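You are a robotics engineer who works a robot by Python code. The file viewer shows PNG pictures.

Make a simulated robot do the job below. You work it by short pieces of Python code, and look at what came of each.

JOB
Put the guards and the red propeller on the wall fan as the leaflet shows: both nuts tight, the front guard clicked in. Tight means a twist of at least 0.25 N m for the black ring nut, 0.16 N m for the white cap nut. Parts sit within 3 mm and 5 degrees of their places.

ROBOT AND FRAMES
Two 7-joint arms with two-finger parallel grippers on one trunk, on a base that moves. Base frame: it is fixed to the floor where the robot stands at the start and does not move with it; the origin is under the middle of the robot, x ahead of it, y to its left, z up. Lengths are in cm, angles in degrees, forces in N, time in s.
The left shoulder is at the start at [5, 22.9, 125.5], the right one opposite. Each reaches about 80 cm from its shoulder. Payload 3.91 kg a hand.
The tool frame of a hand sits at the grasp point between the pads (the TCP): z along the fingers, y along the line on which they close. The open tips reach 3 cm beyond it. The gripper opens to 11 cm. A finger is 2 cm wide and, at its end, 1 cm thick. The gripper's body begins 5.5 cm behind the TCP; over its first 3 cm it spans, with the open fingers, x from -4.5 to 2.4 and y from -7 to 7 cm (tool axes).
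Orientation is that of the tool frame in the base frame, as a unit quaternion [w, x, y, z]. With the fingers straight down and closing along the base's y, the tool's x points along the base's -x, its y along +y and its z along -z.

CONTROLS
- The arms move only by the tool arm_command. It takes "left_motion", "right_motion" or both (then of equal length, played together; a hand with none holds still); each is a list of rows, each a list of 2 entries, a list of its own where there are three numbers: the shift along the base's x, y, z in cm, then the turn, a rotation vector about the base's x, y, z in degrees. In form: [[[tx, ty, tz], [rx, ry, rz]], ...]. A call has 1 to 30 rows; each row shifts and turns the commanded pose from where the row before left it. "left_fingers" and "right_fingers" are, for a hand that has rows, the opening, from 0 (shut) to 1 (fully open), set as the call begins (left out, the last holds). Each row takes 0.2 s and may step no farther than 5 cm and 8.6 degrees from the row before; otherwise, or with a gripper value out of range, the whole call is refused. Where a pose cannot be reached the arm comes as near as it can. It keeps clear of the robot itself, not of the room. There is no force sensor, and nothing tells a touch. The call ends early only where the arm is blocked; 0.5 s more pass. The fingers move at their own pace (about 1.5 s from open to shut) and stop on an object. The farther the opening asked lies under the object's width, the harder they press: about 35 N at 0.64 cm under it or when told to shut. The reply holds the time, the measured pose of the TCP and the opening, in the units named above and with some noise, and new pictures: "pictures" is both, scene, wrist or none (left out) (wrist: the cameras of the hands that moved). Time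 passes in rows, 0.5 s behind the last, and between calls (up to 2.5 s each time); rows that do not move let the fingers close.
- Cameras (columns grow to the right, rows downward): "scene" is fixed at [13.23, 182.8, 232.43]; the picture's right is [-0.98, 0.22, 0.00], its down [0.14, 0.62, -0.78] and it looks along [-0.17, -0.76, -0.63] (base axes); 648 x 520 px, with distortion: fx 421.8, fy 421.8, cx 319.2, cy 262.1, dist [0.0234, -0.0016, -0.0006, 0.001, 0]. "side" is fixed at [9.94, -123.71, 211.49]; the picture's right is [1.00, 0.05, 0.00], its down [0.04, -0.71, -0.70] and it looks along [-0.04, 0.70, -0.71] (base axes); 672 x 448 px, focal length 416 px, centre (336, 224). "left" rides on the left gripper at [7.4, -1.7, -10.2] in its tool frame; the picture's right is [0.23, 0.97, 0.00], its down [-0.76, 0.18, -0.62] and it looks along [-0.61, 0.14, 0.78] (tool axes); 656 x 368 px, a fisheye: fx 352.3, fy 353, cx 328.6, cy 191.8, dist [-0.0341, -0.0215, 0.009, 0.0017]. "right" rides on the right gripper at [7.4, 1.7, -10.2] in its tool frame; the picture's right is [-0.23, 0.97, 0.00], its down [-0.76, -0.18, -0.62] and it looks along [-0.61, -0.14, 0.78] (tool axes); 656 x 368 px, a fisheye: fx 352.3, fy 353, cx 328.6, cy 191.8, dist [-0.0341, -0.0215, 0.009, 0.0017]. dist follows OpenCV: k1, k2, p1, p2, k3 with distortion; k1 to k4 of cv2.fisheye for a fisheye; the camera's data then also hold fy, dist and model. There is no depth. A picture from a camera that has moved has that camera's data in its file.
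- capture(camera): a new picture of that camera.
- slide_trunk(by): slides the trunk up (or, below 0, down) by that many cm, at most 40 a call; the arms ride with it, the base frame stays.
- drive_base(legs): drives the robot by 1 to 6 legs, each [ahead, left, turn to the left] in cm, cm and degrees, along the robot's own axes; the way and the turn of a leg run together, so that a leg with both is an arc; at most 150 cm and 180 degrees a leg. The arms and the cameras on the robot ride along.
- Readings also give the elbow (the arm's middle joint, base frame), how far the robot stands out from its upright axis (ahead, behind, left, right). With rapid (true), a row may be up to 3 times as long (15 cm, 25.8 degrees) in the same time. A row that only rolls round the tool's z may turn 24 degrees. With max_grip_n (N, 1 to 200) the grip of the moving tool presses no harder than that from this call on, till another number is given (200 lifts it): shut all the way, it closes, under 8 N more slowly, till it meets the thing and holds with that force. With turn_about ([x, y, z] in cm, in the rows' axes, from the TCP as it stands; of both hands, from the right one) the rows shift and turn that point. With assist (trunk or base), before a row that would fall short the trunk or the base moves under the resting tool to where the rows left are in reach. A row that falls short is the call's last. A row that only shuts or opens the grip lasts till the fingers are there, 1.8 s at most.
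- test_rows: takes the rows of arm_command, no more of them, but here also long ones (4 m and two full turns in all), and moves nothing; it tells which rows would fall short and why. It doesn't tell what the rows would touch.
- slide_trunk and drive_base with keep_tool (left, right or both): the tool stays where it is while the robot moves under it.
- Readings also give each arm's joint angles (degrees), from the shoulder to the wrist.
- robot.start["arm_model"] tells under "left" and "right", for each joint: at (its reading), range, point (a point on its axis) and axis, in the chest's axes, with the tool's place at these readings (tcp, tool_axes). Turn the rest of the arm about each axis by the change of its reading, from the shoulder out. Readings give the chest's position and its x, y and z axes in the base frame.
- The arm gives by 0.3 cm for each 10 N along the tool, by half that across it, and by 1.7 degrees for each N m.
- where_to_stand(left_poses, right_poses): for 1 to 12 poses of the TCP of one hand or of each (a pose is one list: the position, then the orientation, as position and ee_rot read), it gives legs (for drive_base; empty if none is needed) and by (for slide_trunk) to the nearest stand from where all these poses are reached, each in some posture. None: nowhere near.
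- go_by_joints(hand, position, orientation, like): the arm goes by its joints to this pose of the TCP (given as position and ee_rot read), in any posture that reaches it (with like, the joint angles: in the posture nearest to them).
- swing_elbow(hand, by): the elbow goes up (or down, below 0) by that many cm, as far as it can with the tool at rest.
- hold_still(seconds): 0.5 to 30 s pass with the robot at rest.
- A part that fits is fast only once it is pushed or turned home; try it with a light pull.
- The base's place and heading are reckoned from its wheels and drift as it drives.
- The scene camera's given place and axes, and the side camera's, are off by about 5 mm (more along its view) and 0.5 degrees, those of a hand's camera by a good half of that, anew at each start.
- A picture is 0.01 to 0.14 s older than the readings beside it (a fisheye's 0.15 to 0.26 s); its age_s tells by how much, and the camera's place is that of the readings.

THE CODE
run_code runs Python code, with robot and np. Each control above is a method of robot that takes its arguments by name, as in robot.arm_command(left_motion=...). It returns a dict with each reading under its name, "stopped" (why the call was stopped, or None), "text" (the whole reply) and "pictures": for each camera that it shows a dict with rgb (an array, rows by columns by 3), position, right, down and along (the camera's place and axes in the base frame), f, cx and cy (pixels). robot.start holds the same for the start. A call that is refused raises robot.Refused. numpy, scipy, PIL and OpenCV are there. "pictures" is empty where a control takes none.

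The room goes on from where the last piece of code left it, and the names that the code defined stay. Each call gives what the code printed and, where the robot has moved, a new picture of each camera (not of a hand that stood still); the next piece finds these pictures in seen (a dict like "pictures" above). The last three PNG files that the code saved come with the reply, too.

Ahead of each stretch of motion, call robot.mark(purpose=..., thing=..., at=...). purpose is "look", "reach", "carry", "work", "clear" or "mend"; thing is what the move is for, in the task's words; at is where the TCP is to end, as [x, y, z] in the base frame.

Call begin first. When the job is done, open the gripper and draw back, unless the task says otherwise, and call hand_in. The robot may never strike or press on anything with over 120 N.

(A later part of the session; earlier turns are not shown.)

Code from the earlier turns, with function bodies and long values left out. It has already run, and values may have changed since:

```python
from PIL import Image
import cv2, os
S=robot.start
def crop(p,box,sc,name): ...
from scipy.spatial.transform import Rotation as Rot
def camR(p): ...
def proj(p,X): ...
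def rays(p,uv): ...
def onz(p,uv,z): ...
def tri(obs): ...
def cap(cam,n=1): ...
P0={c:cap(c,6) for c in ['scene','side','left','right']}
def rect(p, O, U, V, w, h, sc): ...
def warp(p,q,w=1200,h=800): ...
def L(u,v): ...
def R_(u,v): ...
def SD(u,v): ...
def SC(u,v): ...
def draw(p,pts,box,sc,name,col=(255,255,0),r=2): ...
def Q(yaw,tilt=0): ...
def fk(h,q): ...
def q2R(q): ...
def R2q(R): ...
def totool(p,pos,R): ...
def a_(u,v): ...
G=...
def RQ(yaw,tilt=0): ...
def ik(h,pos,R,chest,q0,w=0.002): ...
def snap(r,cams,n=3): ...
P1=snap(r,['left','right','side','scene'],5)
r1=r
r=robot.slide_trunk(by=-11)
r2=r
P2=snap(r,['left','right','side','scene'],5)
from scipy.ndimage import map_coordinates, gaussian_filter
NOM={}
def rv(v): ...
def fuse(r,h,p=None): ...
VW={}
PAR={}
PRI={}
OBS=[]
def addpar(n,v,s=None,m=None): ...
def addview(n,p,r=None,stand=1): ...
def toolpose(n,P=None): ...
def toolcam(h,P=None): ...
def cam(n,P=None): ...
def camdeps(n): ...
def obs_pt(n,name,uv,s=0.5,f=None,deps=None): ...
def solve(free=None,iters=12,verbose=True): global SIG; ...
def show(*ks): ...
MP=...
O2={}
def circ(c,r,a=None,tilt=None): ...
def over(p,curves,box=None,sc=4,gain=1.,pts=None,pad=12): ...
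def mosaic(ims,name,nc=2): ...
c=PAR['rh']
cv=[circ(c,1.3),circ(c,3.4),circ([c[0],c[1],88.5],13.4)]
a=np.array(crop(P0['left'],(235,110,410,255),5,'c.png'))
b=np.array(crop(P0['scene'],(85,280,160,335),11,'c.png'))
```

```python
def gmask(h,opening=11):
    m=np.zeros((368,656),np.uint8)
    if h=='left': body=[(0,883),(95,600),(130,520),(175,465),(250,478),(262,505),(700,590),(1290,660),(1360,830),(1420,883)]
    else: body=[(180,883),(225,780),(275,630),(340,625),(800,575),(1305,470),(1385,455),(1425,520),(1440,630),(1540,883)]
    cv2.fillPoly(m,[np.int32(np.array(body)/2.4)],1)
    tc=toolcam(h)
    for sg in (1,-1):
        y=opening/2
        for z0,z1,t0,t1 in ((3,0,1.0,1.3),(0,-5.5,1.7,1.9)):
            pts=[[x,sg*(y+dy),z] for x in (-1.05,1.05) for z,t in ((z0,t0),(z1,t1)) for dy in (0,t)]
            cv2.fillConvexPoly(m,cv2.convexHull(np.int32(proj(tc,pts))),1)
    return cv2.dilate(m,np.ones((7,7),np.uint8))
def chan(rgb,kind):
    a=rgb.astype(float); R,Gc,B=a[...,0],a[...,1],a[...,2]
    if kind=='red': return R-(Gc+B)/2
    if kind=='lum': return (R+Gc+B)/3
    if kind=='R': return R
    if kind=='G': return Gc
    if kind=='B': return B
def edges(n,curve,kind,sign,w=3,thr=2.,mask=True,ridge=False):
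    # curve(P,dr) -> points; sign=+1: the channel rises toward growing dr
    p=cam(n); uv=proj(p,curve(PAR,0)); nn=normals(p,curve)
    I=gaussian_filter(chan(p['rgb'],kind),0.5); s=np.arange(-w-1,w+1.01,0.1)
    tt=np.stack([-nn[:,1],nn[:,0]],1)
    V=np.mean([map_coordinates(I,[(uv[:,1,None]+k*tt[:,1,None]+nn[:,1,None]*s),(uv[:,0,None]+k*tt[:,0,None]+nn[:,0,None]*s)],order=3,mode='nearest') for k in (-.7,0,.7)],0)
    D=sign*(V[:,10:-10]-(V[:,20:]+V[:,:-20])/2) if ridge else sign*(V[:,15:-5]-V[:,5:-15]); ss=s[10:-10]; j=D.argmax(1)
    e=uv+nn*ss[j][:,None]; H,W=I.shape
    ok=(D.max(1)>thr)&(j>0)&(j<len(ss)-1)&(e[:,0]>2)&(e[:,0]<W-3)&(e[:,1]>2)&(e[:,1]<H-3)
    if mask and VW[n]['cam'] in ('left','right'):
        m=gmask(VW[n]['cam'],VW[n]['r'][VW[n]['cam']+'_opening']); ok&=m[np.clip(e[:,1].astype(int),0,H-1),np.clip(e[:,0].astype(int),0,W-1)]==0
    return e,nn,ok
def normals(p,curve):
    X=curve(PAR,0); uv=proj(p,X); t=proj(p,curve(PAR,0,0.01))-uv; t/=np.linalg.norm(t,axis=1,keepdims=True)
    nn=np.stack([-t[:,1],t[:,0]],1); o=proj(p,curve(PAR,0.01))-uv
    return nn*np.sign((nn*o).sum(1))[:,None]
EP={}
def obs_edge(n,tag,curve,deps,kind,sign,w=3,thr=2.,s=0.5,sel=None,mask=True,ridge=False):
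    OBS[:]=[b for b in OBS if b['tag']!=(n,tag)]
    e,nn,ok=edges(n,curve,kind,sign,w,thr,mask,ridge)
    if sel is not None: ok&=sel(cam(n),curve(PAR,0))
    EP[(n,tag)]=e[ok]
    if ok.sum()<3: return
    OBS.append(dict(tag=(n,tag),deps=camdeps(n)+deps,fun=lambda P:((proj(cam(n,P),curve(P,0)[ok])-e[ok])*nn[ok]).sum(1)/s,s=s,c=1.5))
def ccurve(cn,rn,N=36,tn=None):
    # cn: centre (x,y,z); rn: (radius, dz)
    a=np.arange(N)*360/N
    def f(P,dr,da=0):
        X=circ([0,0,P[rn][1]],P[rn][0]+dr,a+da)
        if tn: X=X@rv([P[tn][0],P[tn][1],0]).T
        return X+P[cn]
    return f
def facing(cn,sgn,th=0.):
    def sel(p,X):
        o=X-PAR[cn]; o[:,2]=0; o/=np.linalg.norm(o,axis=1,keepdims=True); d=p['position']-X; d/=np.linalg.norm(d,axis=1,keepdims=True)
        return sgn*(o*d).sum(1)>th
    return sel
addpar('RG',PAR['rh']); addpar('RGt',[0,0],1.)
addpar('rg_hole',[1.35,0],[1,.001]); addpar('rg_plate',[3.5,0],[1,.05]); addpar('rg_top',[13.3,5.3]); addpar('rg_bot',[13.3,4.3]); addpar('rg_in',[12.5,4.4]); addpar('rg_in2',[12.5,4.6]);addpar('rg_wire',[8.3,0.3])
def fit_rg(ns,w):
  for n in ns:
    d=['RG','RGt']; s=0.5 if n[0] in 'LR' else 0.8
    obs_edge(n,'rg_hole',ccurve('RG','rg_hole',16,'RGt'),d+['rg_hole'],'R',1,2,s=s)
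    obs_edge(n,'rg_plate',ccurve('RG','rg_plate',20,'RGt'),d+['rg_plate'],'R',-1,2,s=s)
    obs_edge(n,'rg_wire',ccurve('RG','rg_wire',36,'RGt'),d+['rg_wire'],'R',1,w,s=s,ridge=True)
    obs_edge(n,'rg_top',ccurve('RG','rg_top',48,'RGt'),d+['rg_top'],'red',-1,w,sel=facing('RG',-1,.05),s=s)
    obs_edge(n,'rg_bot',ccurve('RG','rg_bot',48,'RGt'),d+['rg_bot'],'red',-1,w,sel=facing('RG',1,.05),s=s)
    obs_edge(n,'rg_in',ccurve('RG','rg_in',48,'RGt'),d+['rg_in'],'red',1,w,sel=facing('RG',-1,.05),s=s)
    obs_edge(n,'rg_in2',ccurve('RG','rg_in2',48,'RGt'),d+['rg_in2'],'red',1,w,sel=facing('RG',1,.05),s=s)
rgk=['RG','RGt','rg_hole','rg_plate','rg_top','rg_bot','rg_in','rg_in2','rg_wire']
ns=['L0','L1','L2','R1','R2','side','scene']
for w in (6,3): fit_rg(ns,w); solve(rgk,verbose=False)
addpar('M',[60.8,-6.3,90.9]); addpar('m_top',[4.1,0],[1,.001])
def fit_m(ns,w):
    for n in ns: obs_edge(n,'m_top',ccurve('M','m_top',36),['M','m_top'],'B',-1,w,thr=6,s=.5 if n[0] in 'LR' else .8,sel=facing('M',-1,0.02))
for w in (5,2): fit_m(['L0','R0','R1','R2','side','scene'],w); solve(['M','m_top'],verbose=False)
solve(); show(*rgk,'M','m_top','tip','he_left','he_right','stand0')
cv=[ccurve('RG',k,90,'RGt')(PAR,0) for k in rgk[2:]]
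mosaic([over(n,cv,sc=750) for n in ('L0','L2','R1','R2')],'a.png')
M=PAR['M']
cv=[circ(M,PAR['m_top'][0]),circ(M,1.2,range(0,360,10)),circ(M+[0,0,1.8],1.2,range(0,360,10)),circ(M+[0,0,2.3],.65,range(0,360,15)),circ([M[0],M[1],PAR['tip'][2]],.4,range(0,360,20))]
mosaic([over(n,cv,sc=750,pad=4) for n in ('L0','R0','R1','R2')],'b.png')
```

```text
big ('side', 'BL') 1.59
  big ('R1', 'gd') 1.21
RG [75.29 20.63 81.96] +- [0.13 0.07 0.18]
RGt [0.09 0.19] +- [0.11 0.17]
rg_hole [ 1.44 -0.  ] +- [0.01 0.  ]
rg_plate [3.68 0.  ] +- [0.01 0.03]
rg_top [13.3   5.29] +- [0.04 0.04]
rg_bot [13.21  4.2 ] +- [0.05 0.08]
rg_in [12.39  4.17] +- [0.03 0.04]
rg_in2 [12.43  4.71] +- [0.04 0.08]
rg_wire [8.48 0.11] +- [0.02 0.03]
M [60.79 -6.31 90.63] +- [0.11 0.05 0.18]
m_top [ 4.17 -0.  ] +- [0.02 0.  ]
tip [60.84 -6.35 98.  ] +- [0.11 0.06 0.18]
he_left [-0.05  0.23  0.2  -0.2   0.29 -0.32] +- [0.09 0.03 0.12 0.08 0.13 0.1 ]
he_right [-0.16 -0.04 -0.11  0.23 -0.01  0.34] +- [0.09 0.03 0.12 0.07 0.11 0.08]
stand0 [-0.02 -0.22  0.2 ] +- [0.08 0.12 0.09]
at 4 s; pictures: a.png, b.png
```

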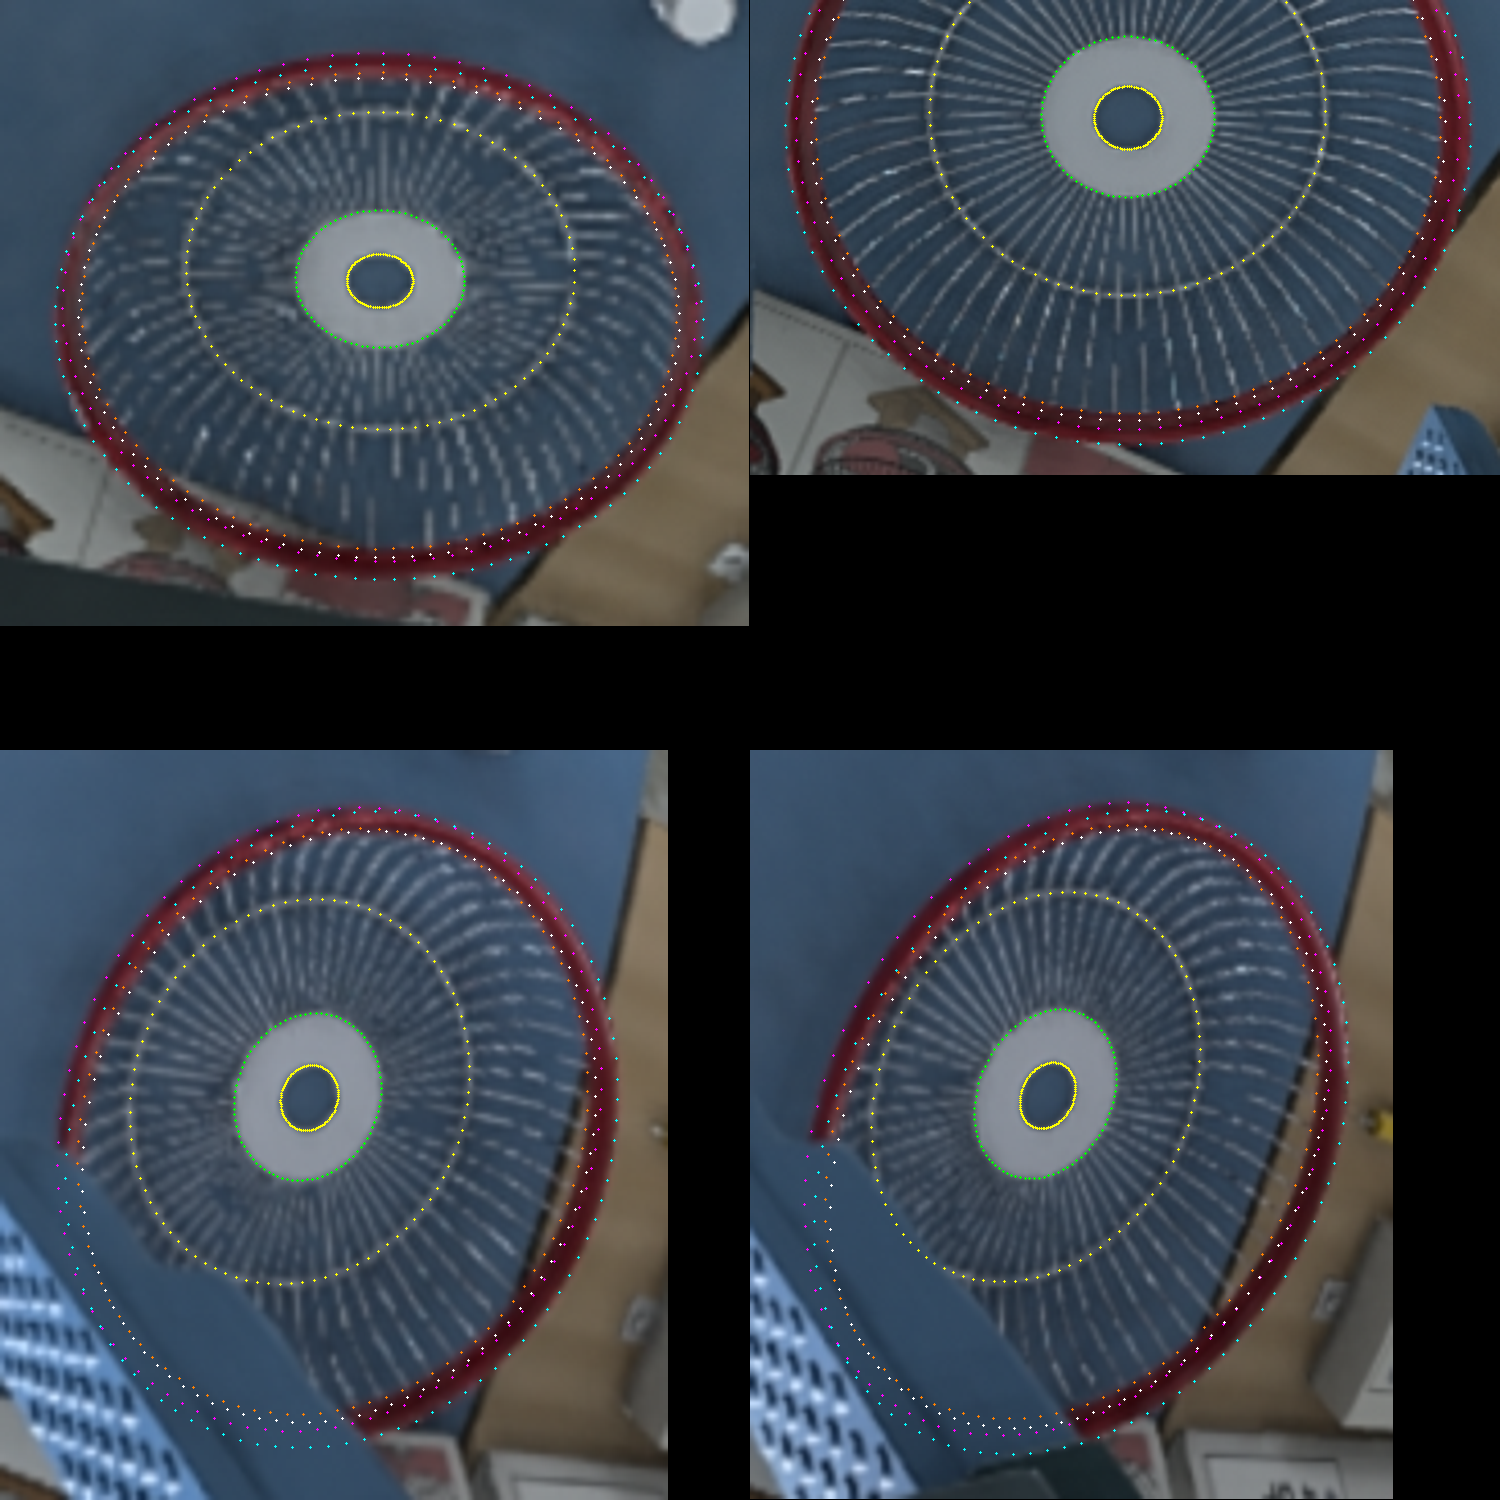

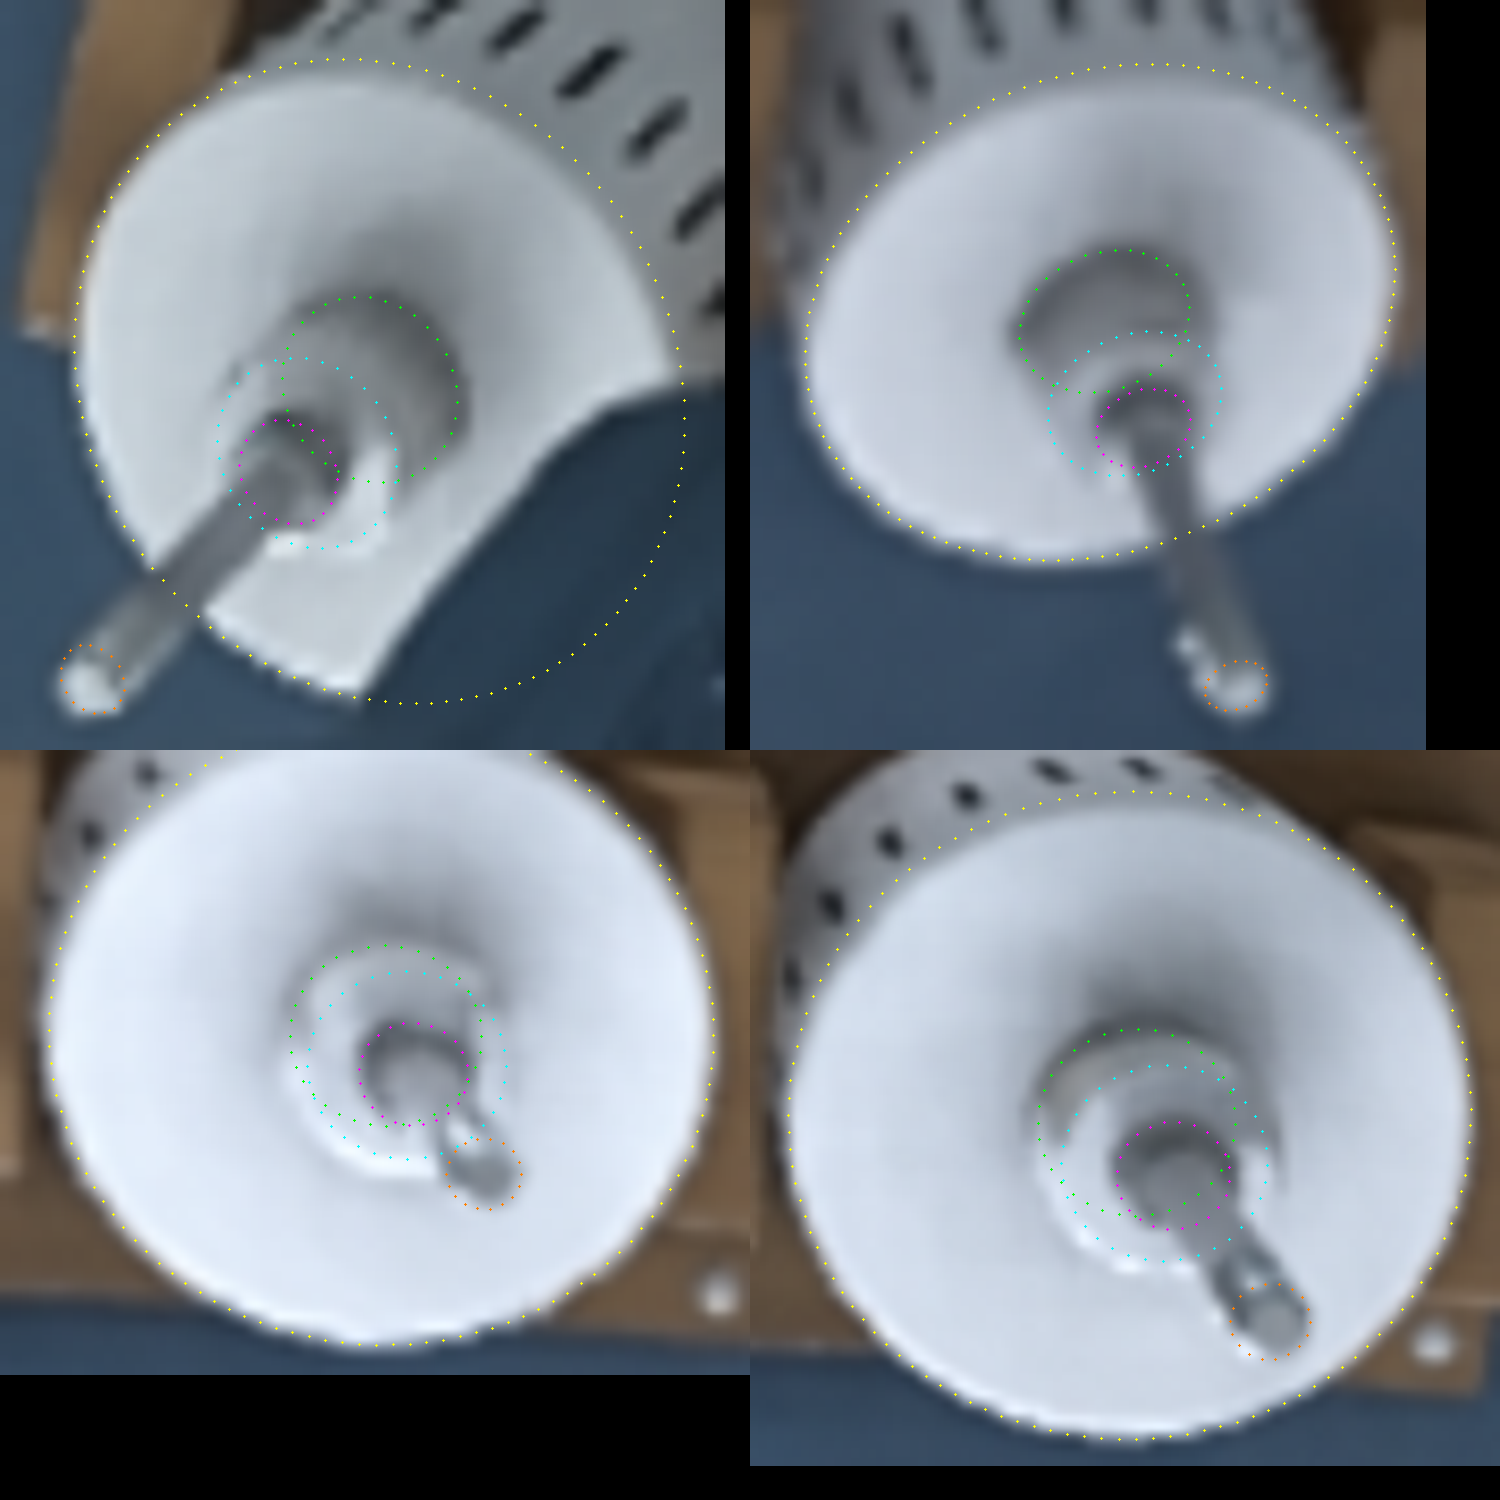

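```python
from scipy.special import comb
CMD={h:[np.mean([toolpose(n)[0] if i else toolpose(n)[0]-[0,0,11] for i,n in enumerate((h[0].upper()+'1',h[0].upper()+'2'))],0), toolpose(h[0].upper()+'2')[1]] for h in ('left','right')}
print(CMD)
def ease(n,a=0.25):
    t=(np.arange(n)+.5)/n; v=np.minimum(1,np.minimum(t,1-t)/a)+0.08; s=np.r_[0,np.cumsum(v)]; return s/s[-1]
def plan(h,pts,turn=None,n=None,s=None,start=None):
    # Bezier from the commanded pose through control points pts; turn = total rotation vector (deg), or a target matrix
    p0,R0=start or CMD[h]; C=np.array([p0]+[np.array(p,float) for p in pts]); d=len(C)-1
    t=np.linspace(0,1,400); B=sum(comb(d,i)*(t**i*(1-t)**(d-i))[:,None]*C[i] for i in range(d+1))
    Ls=np.r_[0,np.cumsum(np.linalg.norm(np.diff(B,axis=0),axis=1))]+t*1e-9
    s=ease(n) if s is None else s
    X=np.stack([np.interp(s*Ls[-1],Ls,B[:,k]) for k in range(3)],1)
    if turn is None: turn=np.zeros(3)
    turn=np.array(turn,float)
    if turn.shape==(3,3): turn=np.degrees(Rot.from_matrix(turn@R0.T).as_rotvec())
    return [[(X[i+1]-X[i]).round(4).tolist(),(turn*(s[i+1]-s[i])).round(4).tolist()] for i in range(len(s)-1)]
def endpose(h,rows,start=None):
    p,R=start or CMD[h]; p=p.copy()
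    for t,w in rows: p=p+t; R=rv(w)@R
    return [p,R]
def yawof(R): return np.degrees(np.arctan2(-R[1,0],-R[0,0]))
def rep(r,hs):
    for h in hs:
        R=q2R(r[h+'_ee_rot']); print(h,'pos',r[h+'_position'],'cmd',CMD[h][0],'d',np.array(r[h+'_position'])-CMD[h][0],'drot',np.degrees(Rot.from_matrix(R@CMD[h][1].T).as_rotvec()),'yaw %.1f'%yawof(R),'open',r[h+'_opening'],'q',r[h+'_joint angles'],'elbow',r[h+'_elbow'])
    print('t',r['time_s'],'stopped',r['stopped'],'chest',r['chest position'])
    extra=[l for l in r['text'].split('\n') if not any(l.startswith(k) for k in ('time_s','left_','right_','trunk','robot x','stands','chest'))]
    if extra: print(extra)
def do(left=None,right=None,lf=None,rf=None,**kw):
    global r
    a=dict(kw)
    if left is not None: a['left_motion']=left
    if right is not None: a['right_motion']=right
    if lf is not None: a['left_fingers']=min(1,lf/11)
    if rf is not None: a['right_fingers']=min(1,rf/11)
    r=robot.arm_command(**a); hs=[]
    for h,rows in (('left',left),('right',right)):
        if rows is not None: CMD[h]=endpose(h,rows); hs.append(h)
    rep(r,hs); return r
NV=[3]
def look(hs,n=4):
    ps=snap(r,hs,n); names=[]
    for h in hs:
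        nm=h[0].upper()+str(NV[0]); addview(nm,ps[h],r); VW[nm]['cmd']=[CMD[h][0].copy(),CMD[h][1].copy()]; names.append(nm)
    NV[0]+=1; print('views',names); return names
c=PAR['RG']
gl=np.array([c[0],c[1]+12.83,94.]); gr=np.array([c[0],c[1]-12.83,94.])
Lr=plan('left',[gl+[0,0,10],gl],RQ(0),12); Rr=plan('right',[gr+[-2,-2,14],gr],RQ(0),12)
print(robot.test_rows(left_motion=Lr,right_motion=Rr)['text'])
print(max(np.linalg.norm(x[0]) for x in Rr))
robot.mark(purpose='reach',thing='rear guard',at=[c[0],c[1]+12.83,89])
do(Lr,Rr,3.4,3.4)
ns=look(['left','right'])
cv=[ccurve('RG',k,120,'RGt')(PAR,0) for k in rgk[2:]]
mosaic([over(ns[0],cv,(0,0,656,368),2.4)],'a.png',1); mosaic([over(ns[1],cv,(0,0,656,368),2.4)],'b.png',1)
```

```text
{'left': [array([ 73.03,  19.  , 112.25]), array([[-1., -0.,  0.],
       [-0.,  1., -0.],
       [-0., -0., -1.]])], 'right': [array([ 57.58, -12.56, 114.66]), array([[-1., -0.,  0.],
       [-0.,  1.,  0.],
       [-0.,  0., -1.]])]}
every row is in reach
3.876947348107787
left pos [75.22, 33.54, 93.94] cmd [75.29 33.46 94.  ] d [-0.07  0.08 -0.06] drot [-0.   -0.    0.11] yaw 0.1 open 3.34 q [93.2, 54.3, -97.3, 94.4, -88.6, 85.2, -140.1] elbow [51.2, 51.14, 115.34]
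right pos [75.26, 7.92, 93.99] cmd [75.29  7.8  94.  ] d [-0.03  0.12 -0.01] drot [0.   0.   0.23] yaw 0.2 open 3.36 q [91.8, 4.7, -95.5, 73.5, -86.8, 85.3, -111.4] elbow [62.74, -19.46, 115.39]
t 7.0 stopped None chest [26.36, 3.98, 114.63]
["left joints allow a turn about the tool's z of: [30.0, -310.0]", "right joints allow a turn about the tool's z of: [280.0, -60.0]"]
views ['L3', 'R3']
at 7 s; pictures: scene, right, left, side, a.png, b.png
```

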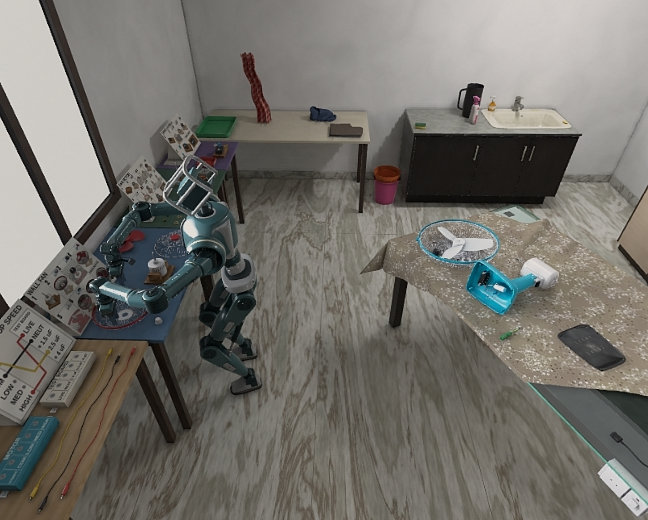

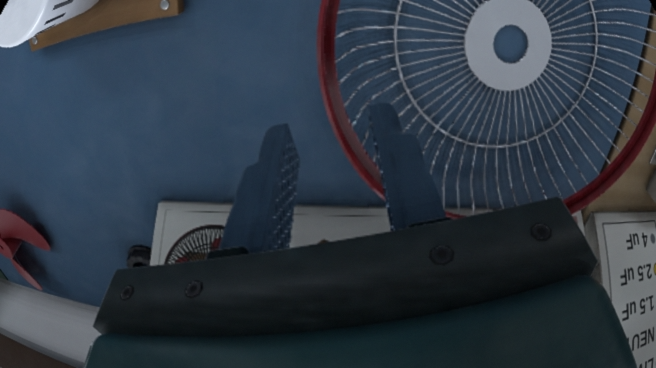

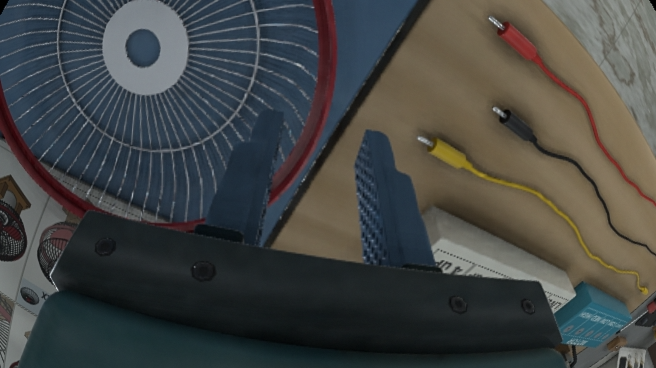

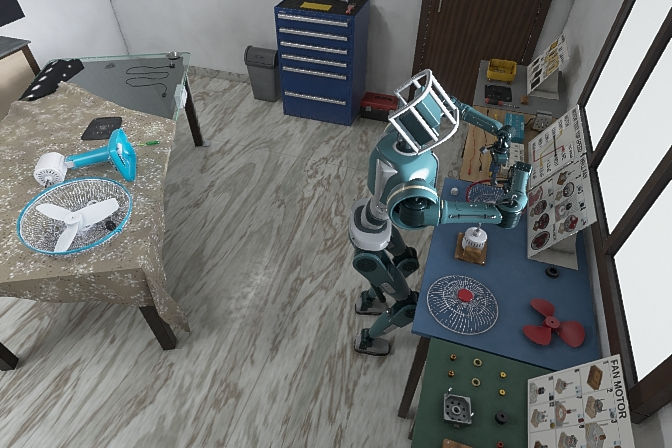

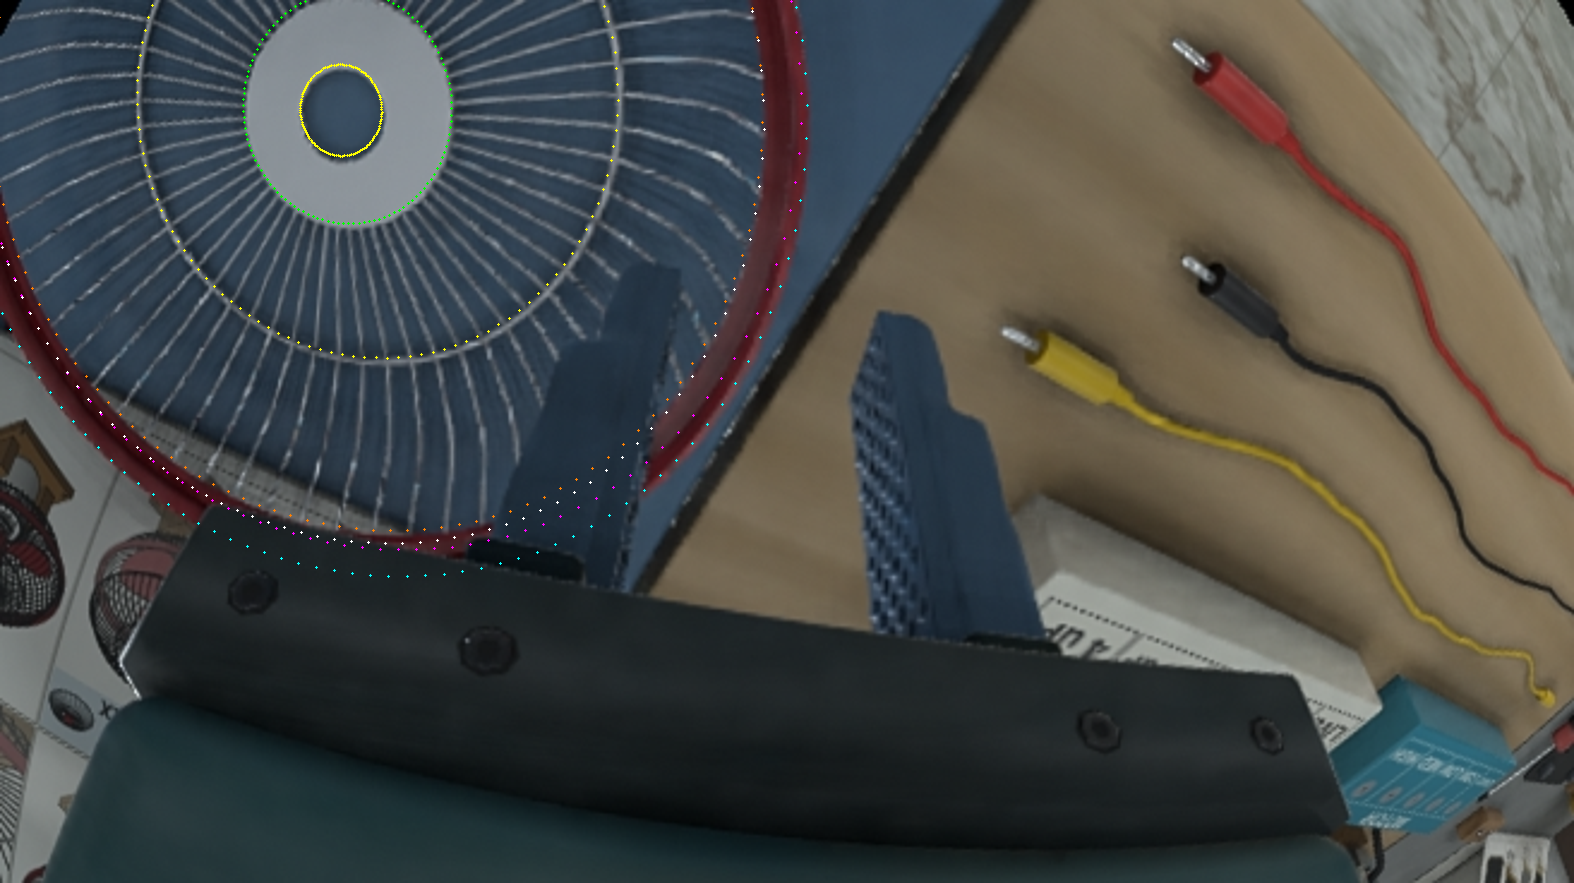

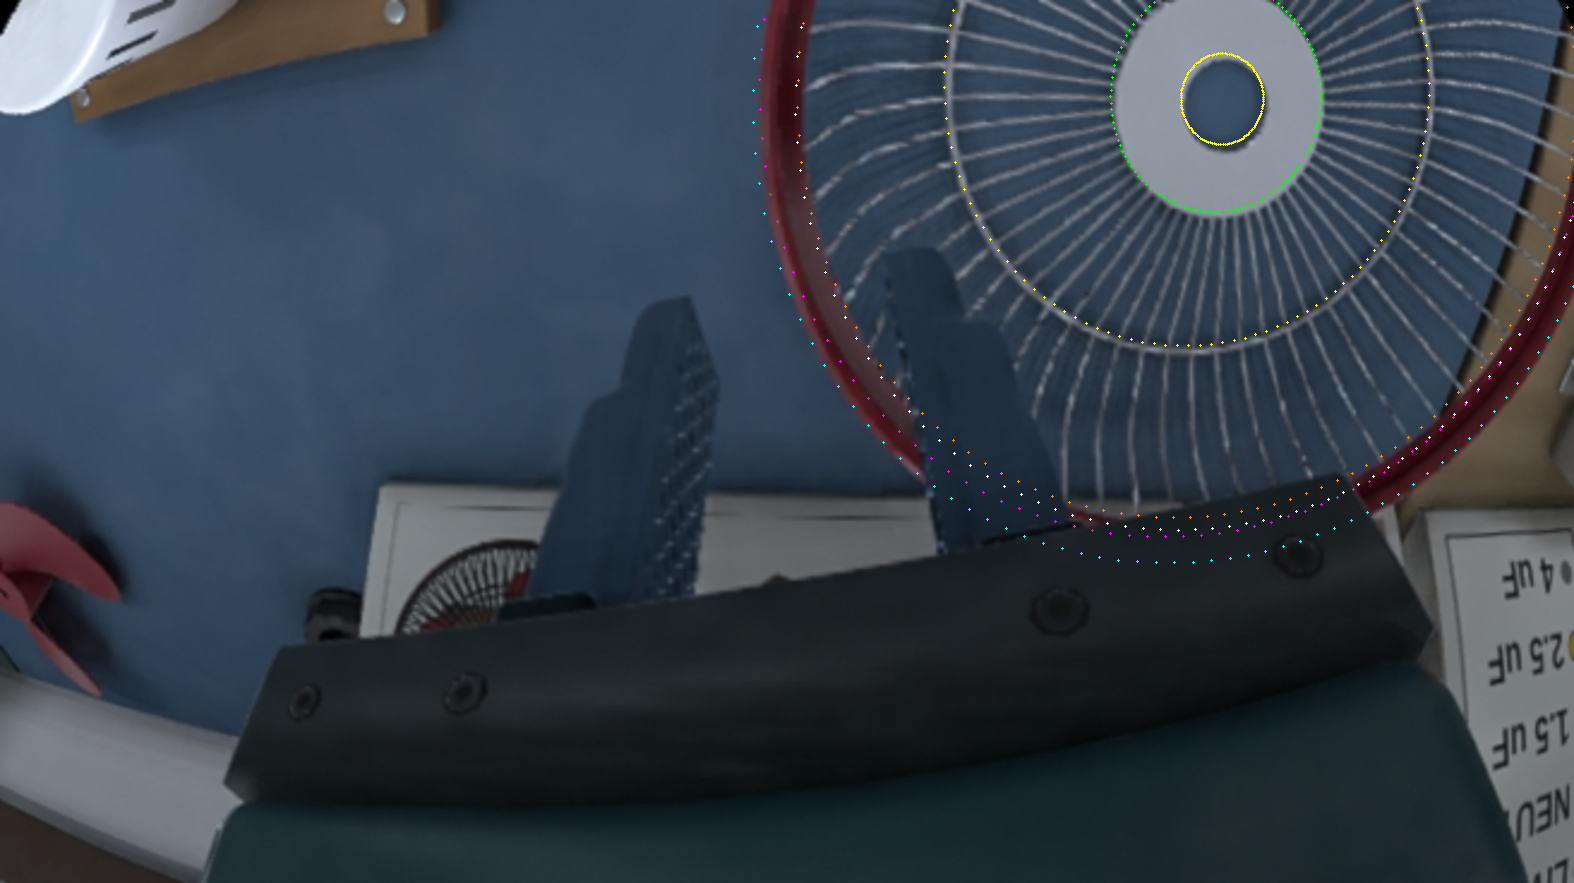

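```python
for h in ('left','right'): addpar('off_'+h,np.zeros(6),[.1]*3+[.15]*3)
def obs_cmd(n,sp=.07,sr=.12):
    h=VW[n]['cam']; p,R=VW[n]['cmd']
    def f(P):
        t,Rt=toolpose(n,P); o=P['off_'+h]
        return np.r_[(t-p-o[:3])/sp,(np.degrees(cv2.Rodrigues(Rt@R.T)[0].ravel())-o[3:])/sr]
    OBS.append(dict(tag=(n,'cmd'),deps=['v_'+n,'off_'+h],fun=f,s=sp))
for n in ns: obs_cmd(n)
obs_pt('R3','sfp',a_(395,11),.7); obs_pt('R3','sf_',a_(83,97),.7); obs_pt('R3','BR',a_(380,486),.7)
addpar('m_top2',[4.1,0.1],[1,.5])
def fit_m(ns,w):
    for n in ns:
        s=.5 if n[0] in 'LR' else .8
        obs_edge(n,'m_top',ccurve('M','m_top',36),['M','m_top'],'B',-1,w,thr=5,s=s)
for w in (4,2):
    fit_rg(ns,w); fit_m(['L0','R0','R1','R2'],2.5); solve()
show(*rgk,'M','m_top','tip','he_left','he_right','stand0','off_left','off_right','v_L3','v_R3','BR','cn_','cnp')
cv=[ccurve('RG',k,120,'RGt')(PAR,0) for k in rgk[2:]]
mosaic([over('L3',cv,(240,0,380,220),5,1.5),over('R3',cv,(280,0,420,220),5,1.5)],'a.png',2)
```

```text
big ('side', 'BL') 1.56
  big ('R1', 'gd') 1.27
  big ('side', 'BL') 1.55
  big ('R1', 'gd') 1.28
RG [75.49 20.66 81.97] +- [0.1  0.04 0.14]
RGt [ 0.08 -0.08] +- [0.09 0.12]
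rg_hole [1.45 0.  ] +- [0.01 0.  ]
rg_plate [ 3.67 -0.  ] +- [0.01 0.02]
rg_top [13.3   5.31] +- [0.02 0.03]
rg_bot [13.22  4.21] +- [0.04 0.08]
rg_in [12.39  4.18] +- [0.02 0.03]
rg_in2 [12.44  4.72] +- [0.04 0.07]
rg_wire [8.49 0.12] +- [0.01 0.02]
M [60.93 -6.32 90.78] +- [0.1  0.04 0.15]
m_top [ 4.12 -0.  ] +- [0.01 0.  ]
tip [60.94 -6.34 97.99] +- [0.11 0.05 0.17]
he_left [-0.02  0.24  0.25 -0.19  0.03 -0.28] +- [0.09 0.03 0.12 0.06 0.09 0.08]
he_right [-0.13 -0.05 -0.06  0.23 -0.23  0.33] +- [0.09 0.03 0.12 0.06 0.09 0.07]
stand0 [-0.08 -0.15  0.16] +- [0.08 0.12 0.09]
off_left [-0.05  0.03 -0.02  0.01 -0.01  0.09] +- [0.06 0.06 0.06 0.1  0.1  0.1 ]
off_right [ 0.01  0.02 -0.   -0.03  0.01  0.13] +- [0.06 0.06 0.06 0.1  0.1  0.1 ]
v_L3 [-0.01 -0.05  0.01 -0.01  0.01 -0.03] +- [0.04 0.04 0.04 0.06 0.06 0.06]
v_R3 [-0.03 -0.03 -0.02 -0.02  0.03  0.04] +- [0.04 0.04 0.04 0.06 0.06 0.05]
BR [ 83.01 -10.04  82.14] +- [0.13 0.07 0.17]
cn_ [ 33.47 -45.53  80.98] +- [0.16 0.15 0.28]
cnp [56.47 41.3  81.24] +- [0.14 0.14 0.23]
at 7 s; pictures: a.png
```

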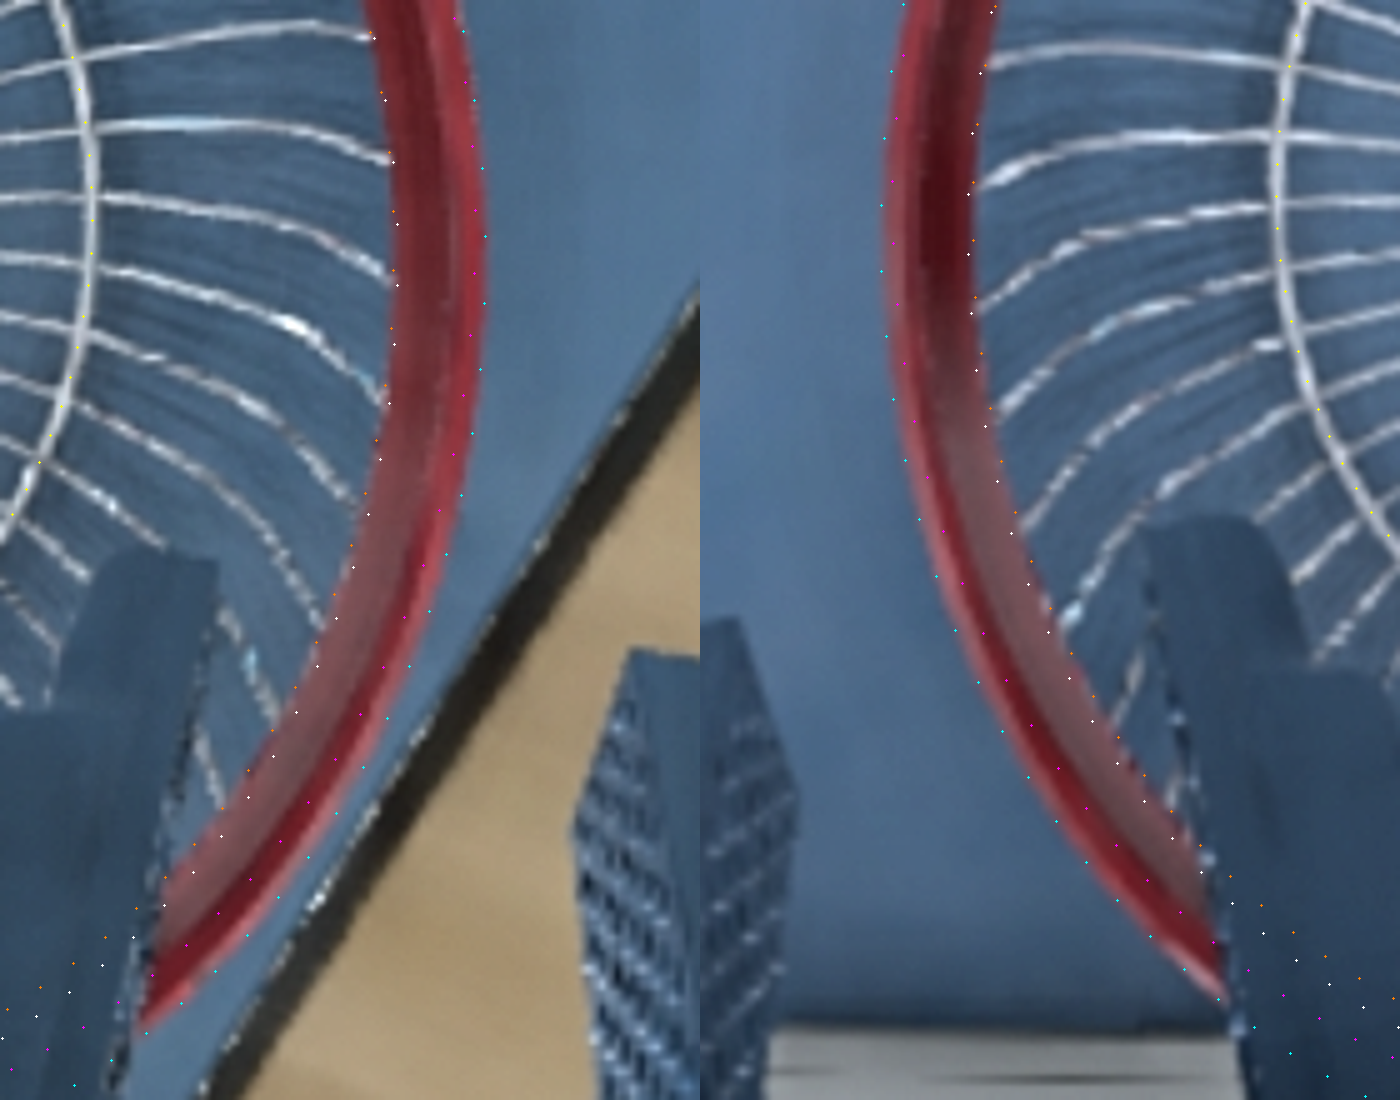

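```python
c=PAR['RG']
gl=np.array([c[0],c[1]+12.83,88.8])-PAR['off_left'][:3]; gr=np.array([c[0],c[1]-12.83,88.8])-PAR['off_right'][:3]
do(plan('left',[gl],None,5),plan('right',[gr],None,5))
Z=[[0,0,0],[0,0,0]]
do([Z],[Z],0,0)
ns=look(['left','right'])
cv=[ccurve('RG',k,120,'RGt')(PAR,0) for k in rgk[2:]]
mosaic([over(ns[0],cv,(0,0,420,260),2,1.3),over(ns[1],cv,(236,0,656,260),2,1.3)],'a.png',2)
```

```text
left pos [75.68, 33.53, 88.77] cmd [75.54 33.46 88.82] d [ 0.14  0.07 -0.05] drot [-0.   -0.11  0.11] yaw 0.1 open 3.34 q [87.7, 53.0, -98.8, 92.1, -91.9, 79.4, -140.6] elbow [51.37, 50.74, 113.51]
right pos [75.55, 7.91, 88.71] cmd [75.48  7.81 88.8 ] d [ 0.07  0.1  -0.09] drot [0.   0.   0.23] yaw 0.2 open 3.36 q [86.8, 3.9, -98.6, 71.5, -90.3, 80.6, -112.2] elbow [62.44, -18.89, 112.61]
t 8.4 stopped None chest [26.37, 3.98, 114.63]
["left joints allow a turn about the tool's z of: [30.0, -310.0]", "right joints allow a turn about the tool's z of: [280.0, -60.0]"]
left pos [75.68, 33.52, 88.78] cmd [75.54 33.46 88.82] d [ 0.14  0.06 -0.04] drot [-0.   -0.11  0.11] yaw 0.1 open 0.0 q [87.7, 52.9, -98.8, 92.1, -91.9, 79.4, -140.6] elbow [51.37, 50.74, 113.51]
right pos [75.54, 7.9, 88.74] cmd [75.48  7.81 88.8 ] d [ 0.06  0.09 -0.06] drot [ 0.   -0.11  0.23] yaw 0.2 open 0.0 q [86.8, 4.0, -98.5, 71.6, -90.3, 80.6, -112.1] elbow [62.44, -18.89, 112.61]
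t 9.6 stopped None chest [26.37, 3.98, 114.63]
["left joints allow a turn about the tool's z of: [30.0, -310.0]", "right joints allow a turn about the tool's z of: [280.0, -60.0]"]
views ['L4', 'R4']
at 10 s; pictures: scene, right, left, side, a.png
```

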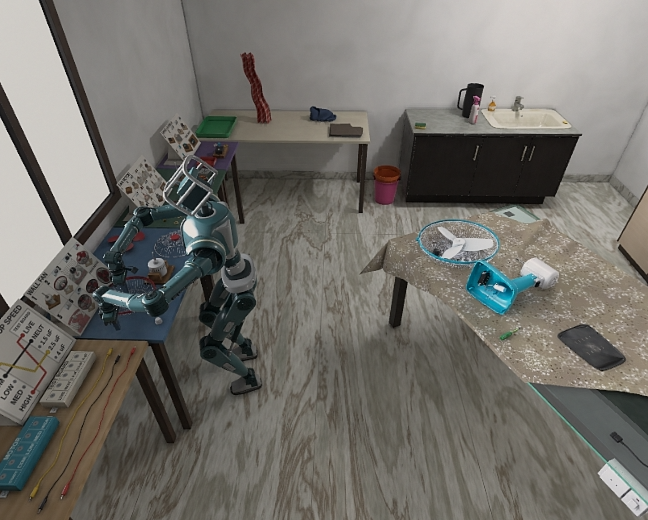

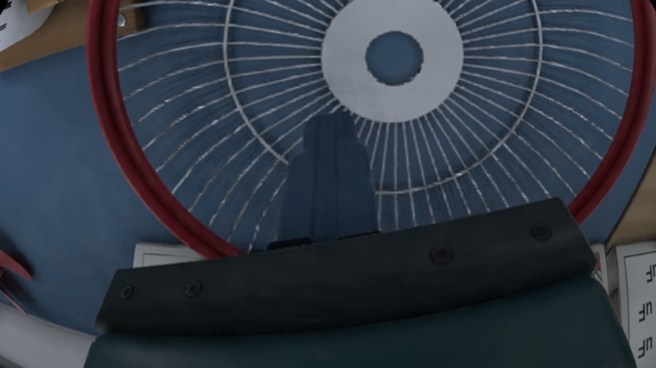

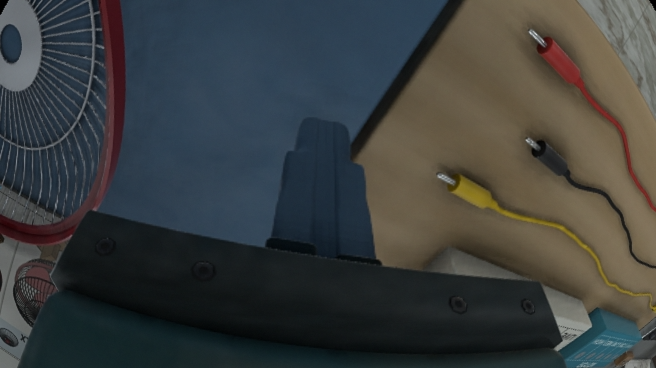

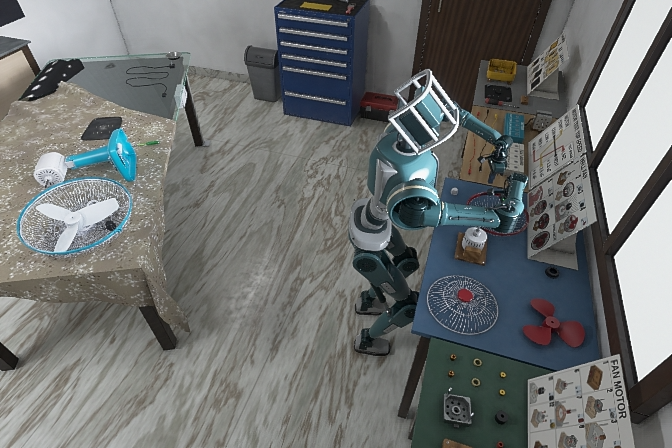

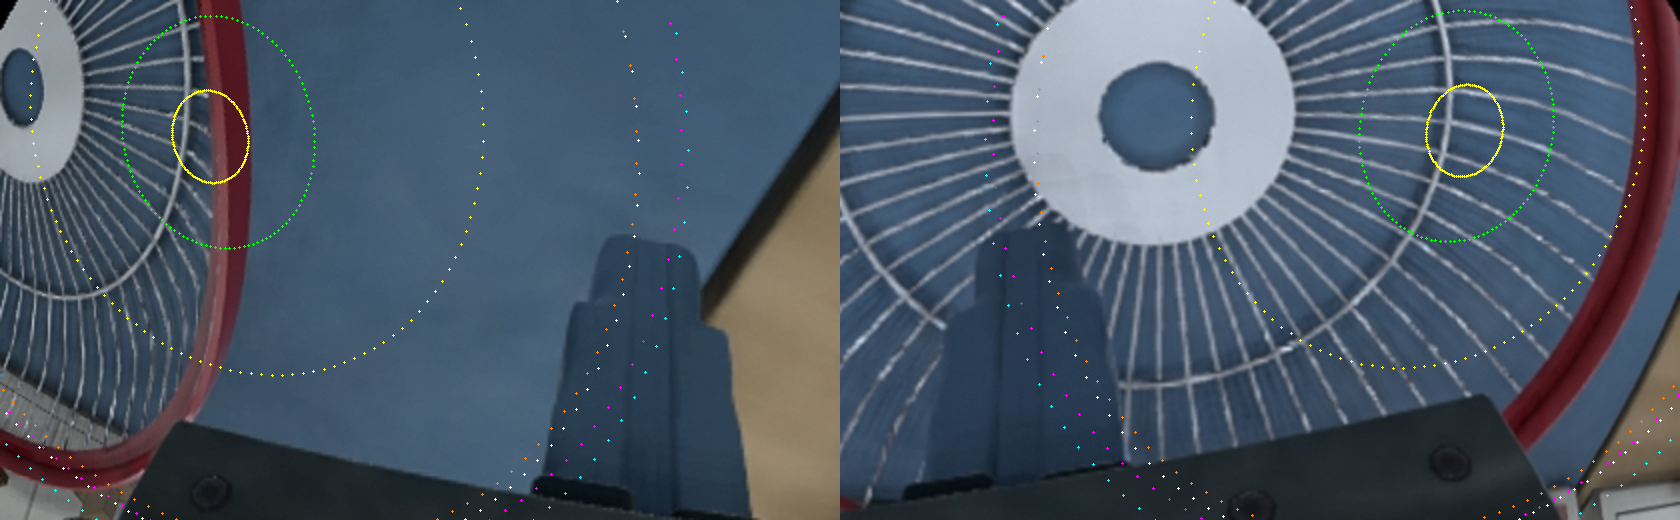

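```python
for n in ns: obs_cmd(n)
print(tri([(cam('R4'),[394,58]),(cam('L4'),[10,43])]))
addpar('RG2',tri([(cam('R4'),[394,58]),(cam('L4'),[10,43])])[0]); addpar('RG2t',[0,0],3.)
def fit_rg(ns,w,C='RG',T='RGt',parts=('hole','plate','wire','top','bot','in','in2')):
  for n in ns:
    d=[C,T]; s=0.5 if n[0] in 'LR' else 0.8
    if 'hole' in parts: obs_edge(n,'rg_hole',ccurve(C,'rg_hole',16,T),d+['rg_hole'],'R',1,w,s=s)
    if 'plate' in parts: obs_edge(n,'rg_plate',ccurve(C,'rg_plate',20,T),d+['rg_plate'],'R',-1,w,s=s)
    if 'wire' in parts: obs_edge(n,'rg_wire',ccurve(C,'rg_wire',36,T),d+['rg_wire'],'R',1,w,s=s,ridge=True)
    if 'top' in parts: obs_edge(n,'rg_top',ccurve(C,'rg_top',48,T),d+['rg_top'],'red',-1,w,sel=facing(C,-1,.05),s=s)
    if 'bot' in parts: obs_edge(n,'rg_bot',ccurve(C,'rg_bot',48,T),d+['rg_bot'],'red',-1,w,sel=facing(C,1,.05),s=s)
    if 'in' in parts: obs_edge(n,'rg_in',ccurve(C,'rg_in',48,T),d+['rg_in'],'red',1,w,sel=facing(C,-1,.05),s=s)
    if 'in2' in parts: obs_edge(n,'rg_in2',ccurve(C,'rg_in2',48,T),d+['rg_in2'],'red',1,w,sel=facing(C,1,.05),s=s)
for w in (6,3): fit_rg(ns,w,'RG2','RG2t'); solve(['RG2','RG2t'],verbose=False)
fit_rg(ns,2,'RG2','RG2t'); solve(); show('RG','RG2','RG2t','M','he_left','he_right',*rgk[2:])
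cv=[ccurve('RG2',k,120,'RG2t')(PAR,0) for k in rgk[2:]]
t,R=toolpose('R4'); tips=np.array([t+R@[x,y,3] for x in (-1,1) for y in (-1,0,1)])
mosaic([over('R4',cv+[tips],(0,0,656,300),2.4,1.3)],'a.png',1)
sd=cap('side',4); sc_=cap('scene',4)
mosaic([np.array(crop(P0['side'],(410,150,620,370),3.5,'b.png')),np.array(crop(sd,(410,150,620,370),3.5,'b.png'))],'b.png')
mosaic([np.array(crop(P0['scene'],(10,200,210,360),4,'c.png')),np.array(crop(sc_,(10,200,210,360),4,'c.png'))],'c.png')
```

```text
(array([73.98, 11.42, 81.87]), [array([-0.4, -1.7]), array([-0.2,  1.3])])
  big ('side', 'BL') 1.55
  big ('R1', 'gd') 1.25
RG [75.52 20.65 81.96] +- [0.1  0.04 0.14]
RG2 [73.96 11.41 82.  ] +- [0.1  0.04 0.13]
RG2t [-0.04 -0.1 ] +- [0.1  0.16]
M [60.95 -6.34 90.77] +- [0.1  0.04 0.15]
he_left [-0.02  0.25  0.26 -0.15  0.01 -0.29] +- [0.09 0.02 0.12 0.06 0.09 0.08]
he_right [-0.13 -0.06 -0.05  0.24 -0.25  0.33] +- [0.09 0.02 0.12 0.06 0.09 0.07]
rg_hole [1.46 0.  ] +- [0. 0.]
rg_plate [ 3.67 -0.01] +- [0.01 0.02]
rg_top [13.3   5.32] +- [0.02 0.02]
rg_bot [13.24  4.23] +- [0.03 0.06]
rg_in [12.39  4.19] +- [0.02 0.02]
rg_in2 [12.41  4.63] +- [0.03 0.05]
rg_wire [8.49 0.12] +- [0.01 0.02]
at 10 s; pictures: a.png, b.png, c.png
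```

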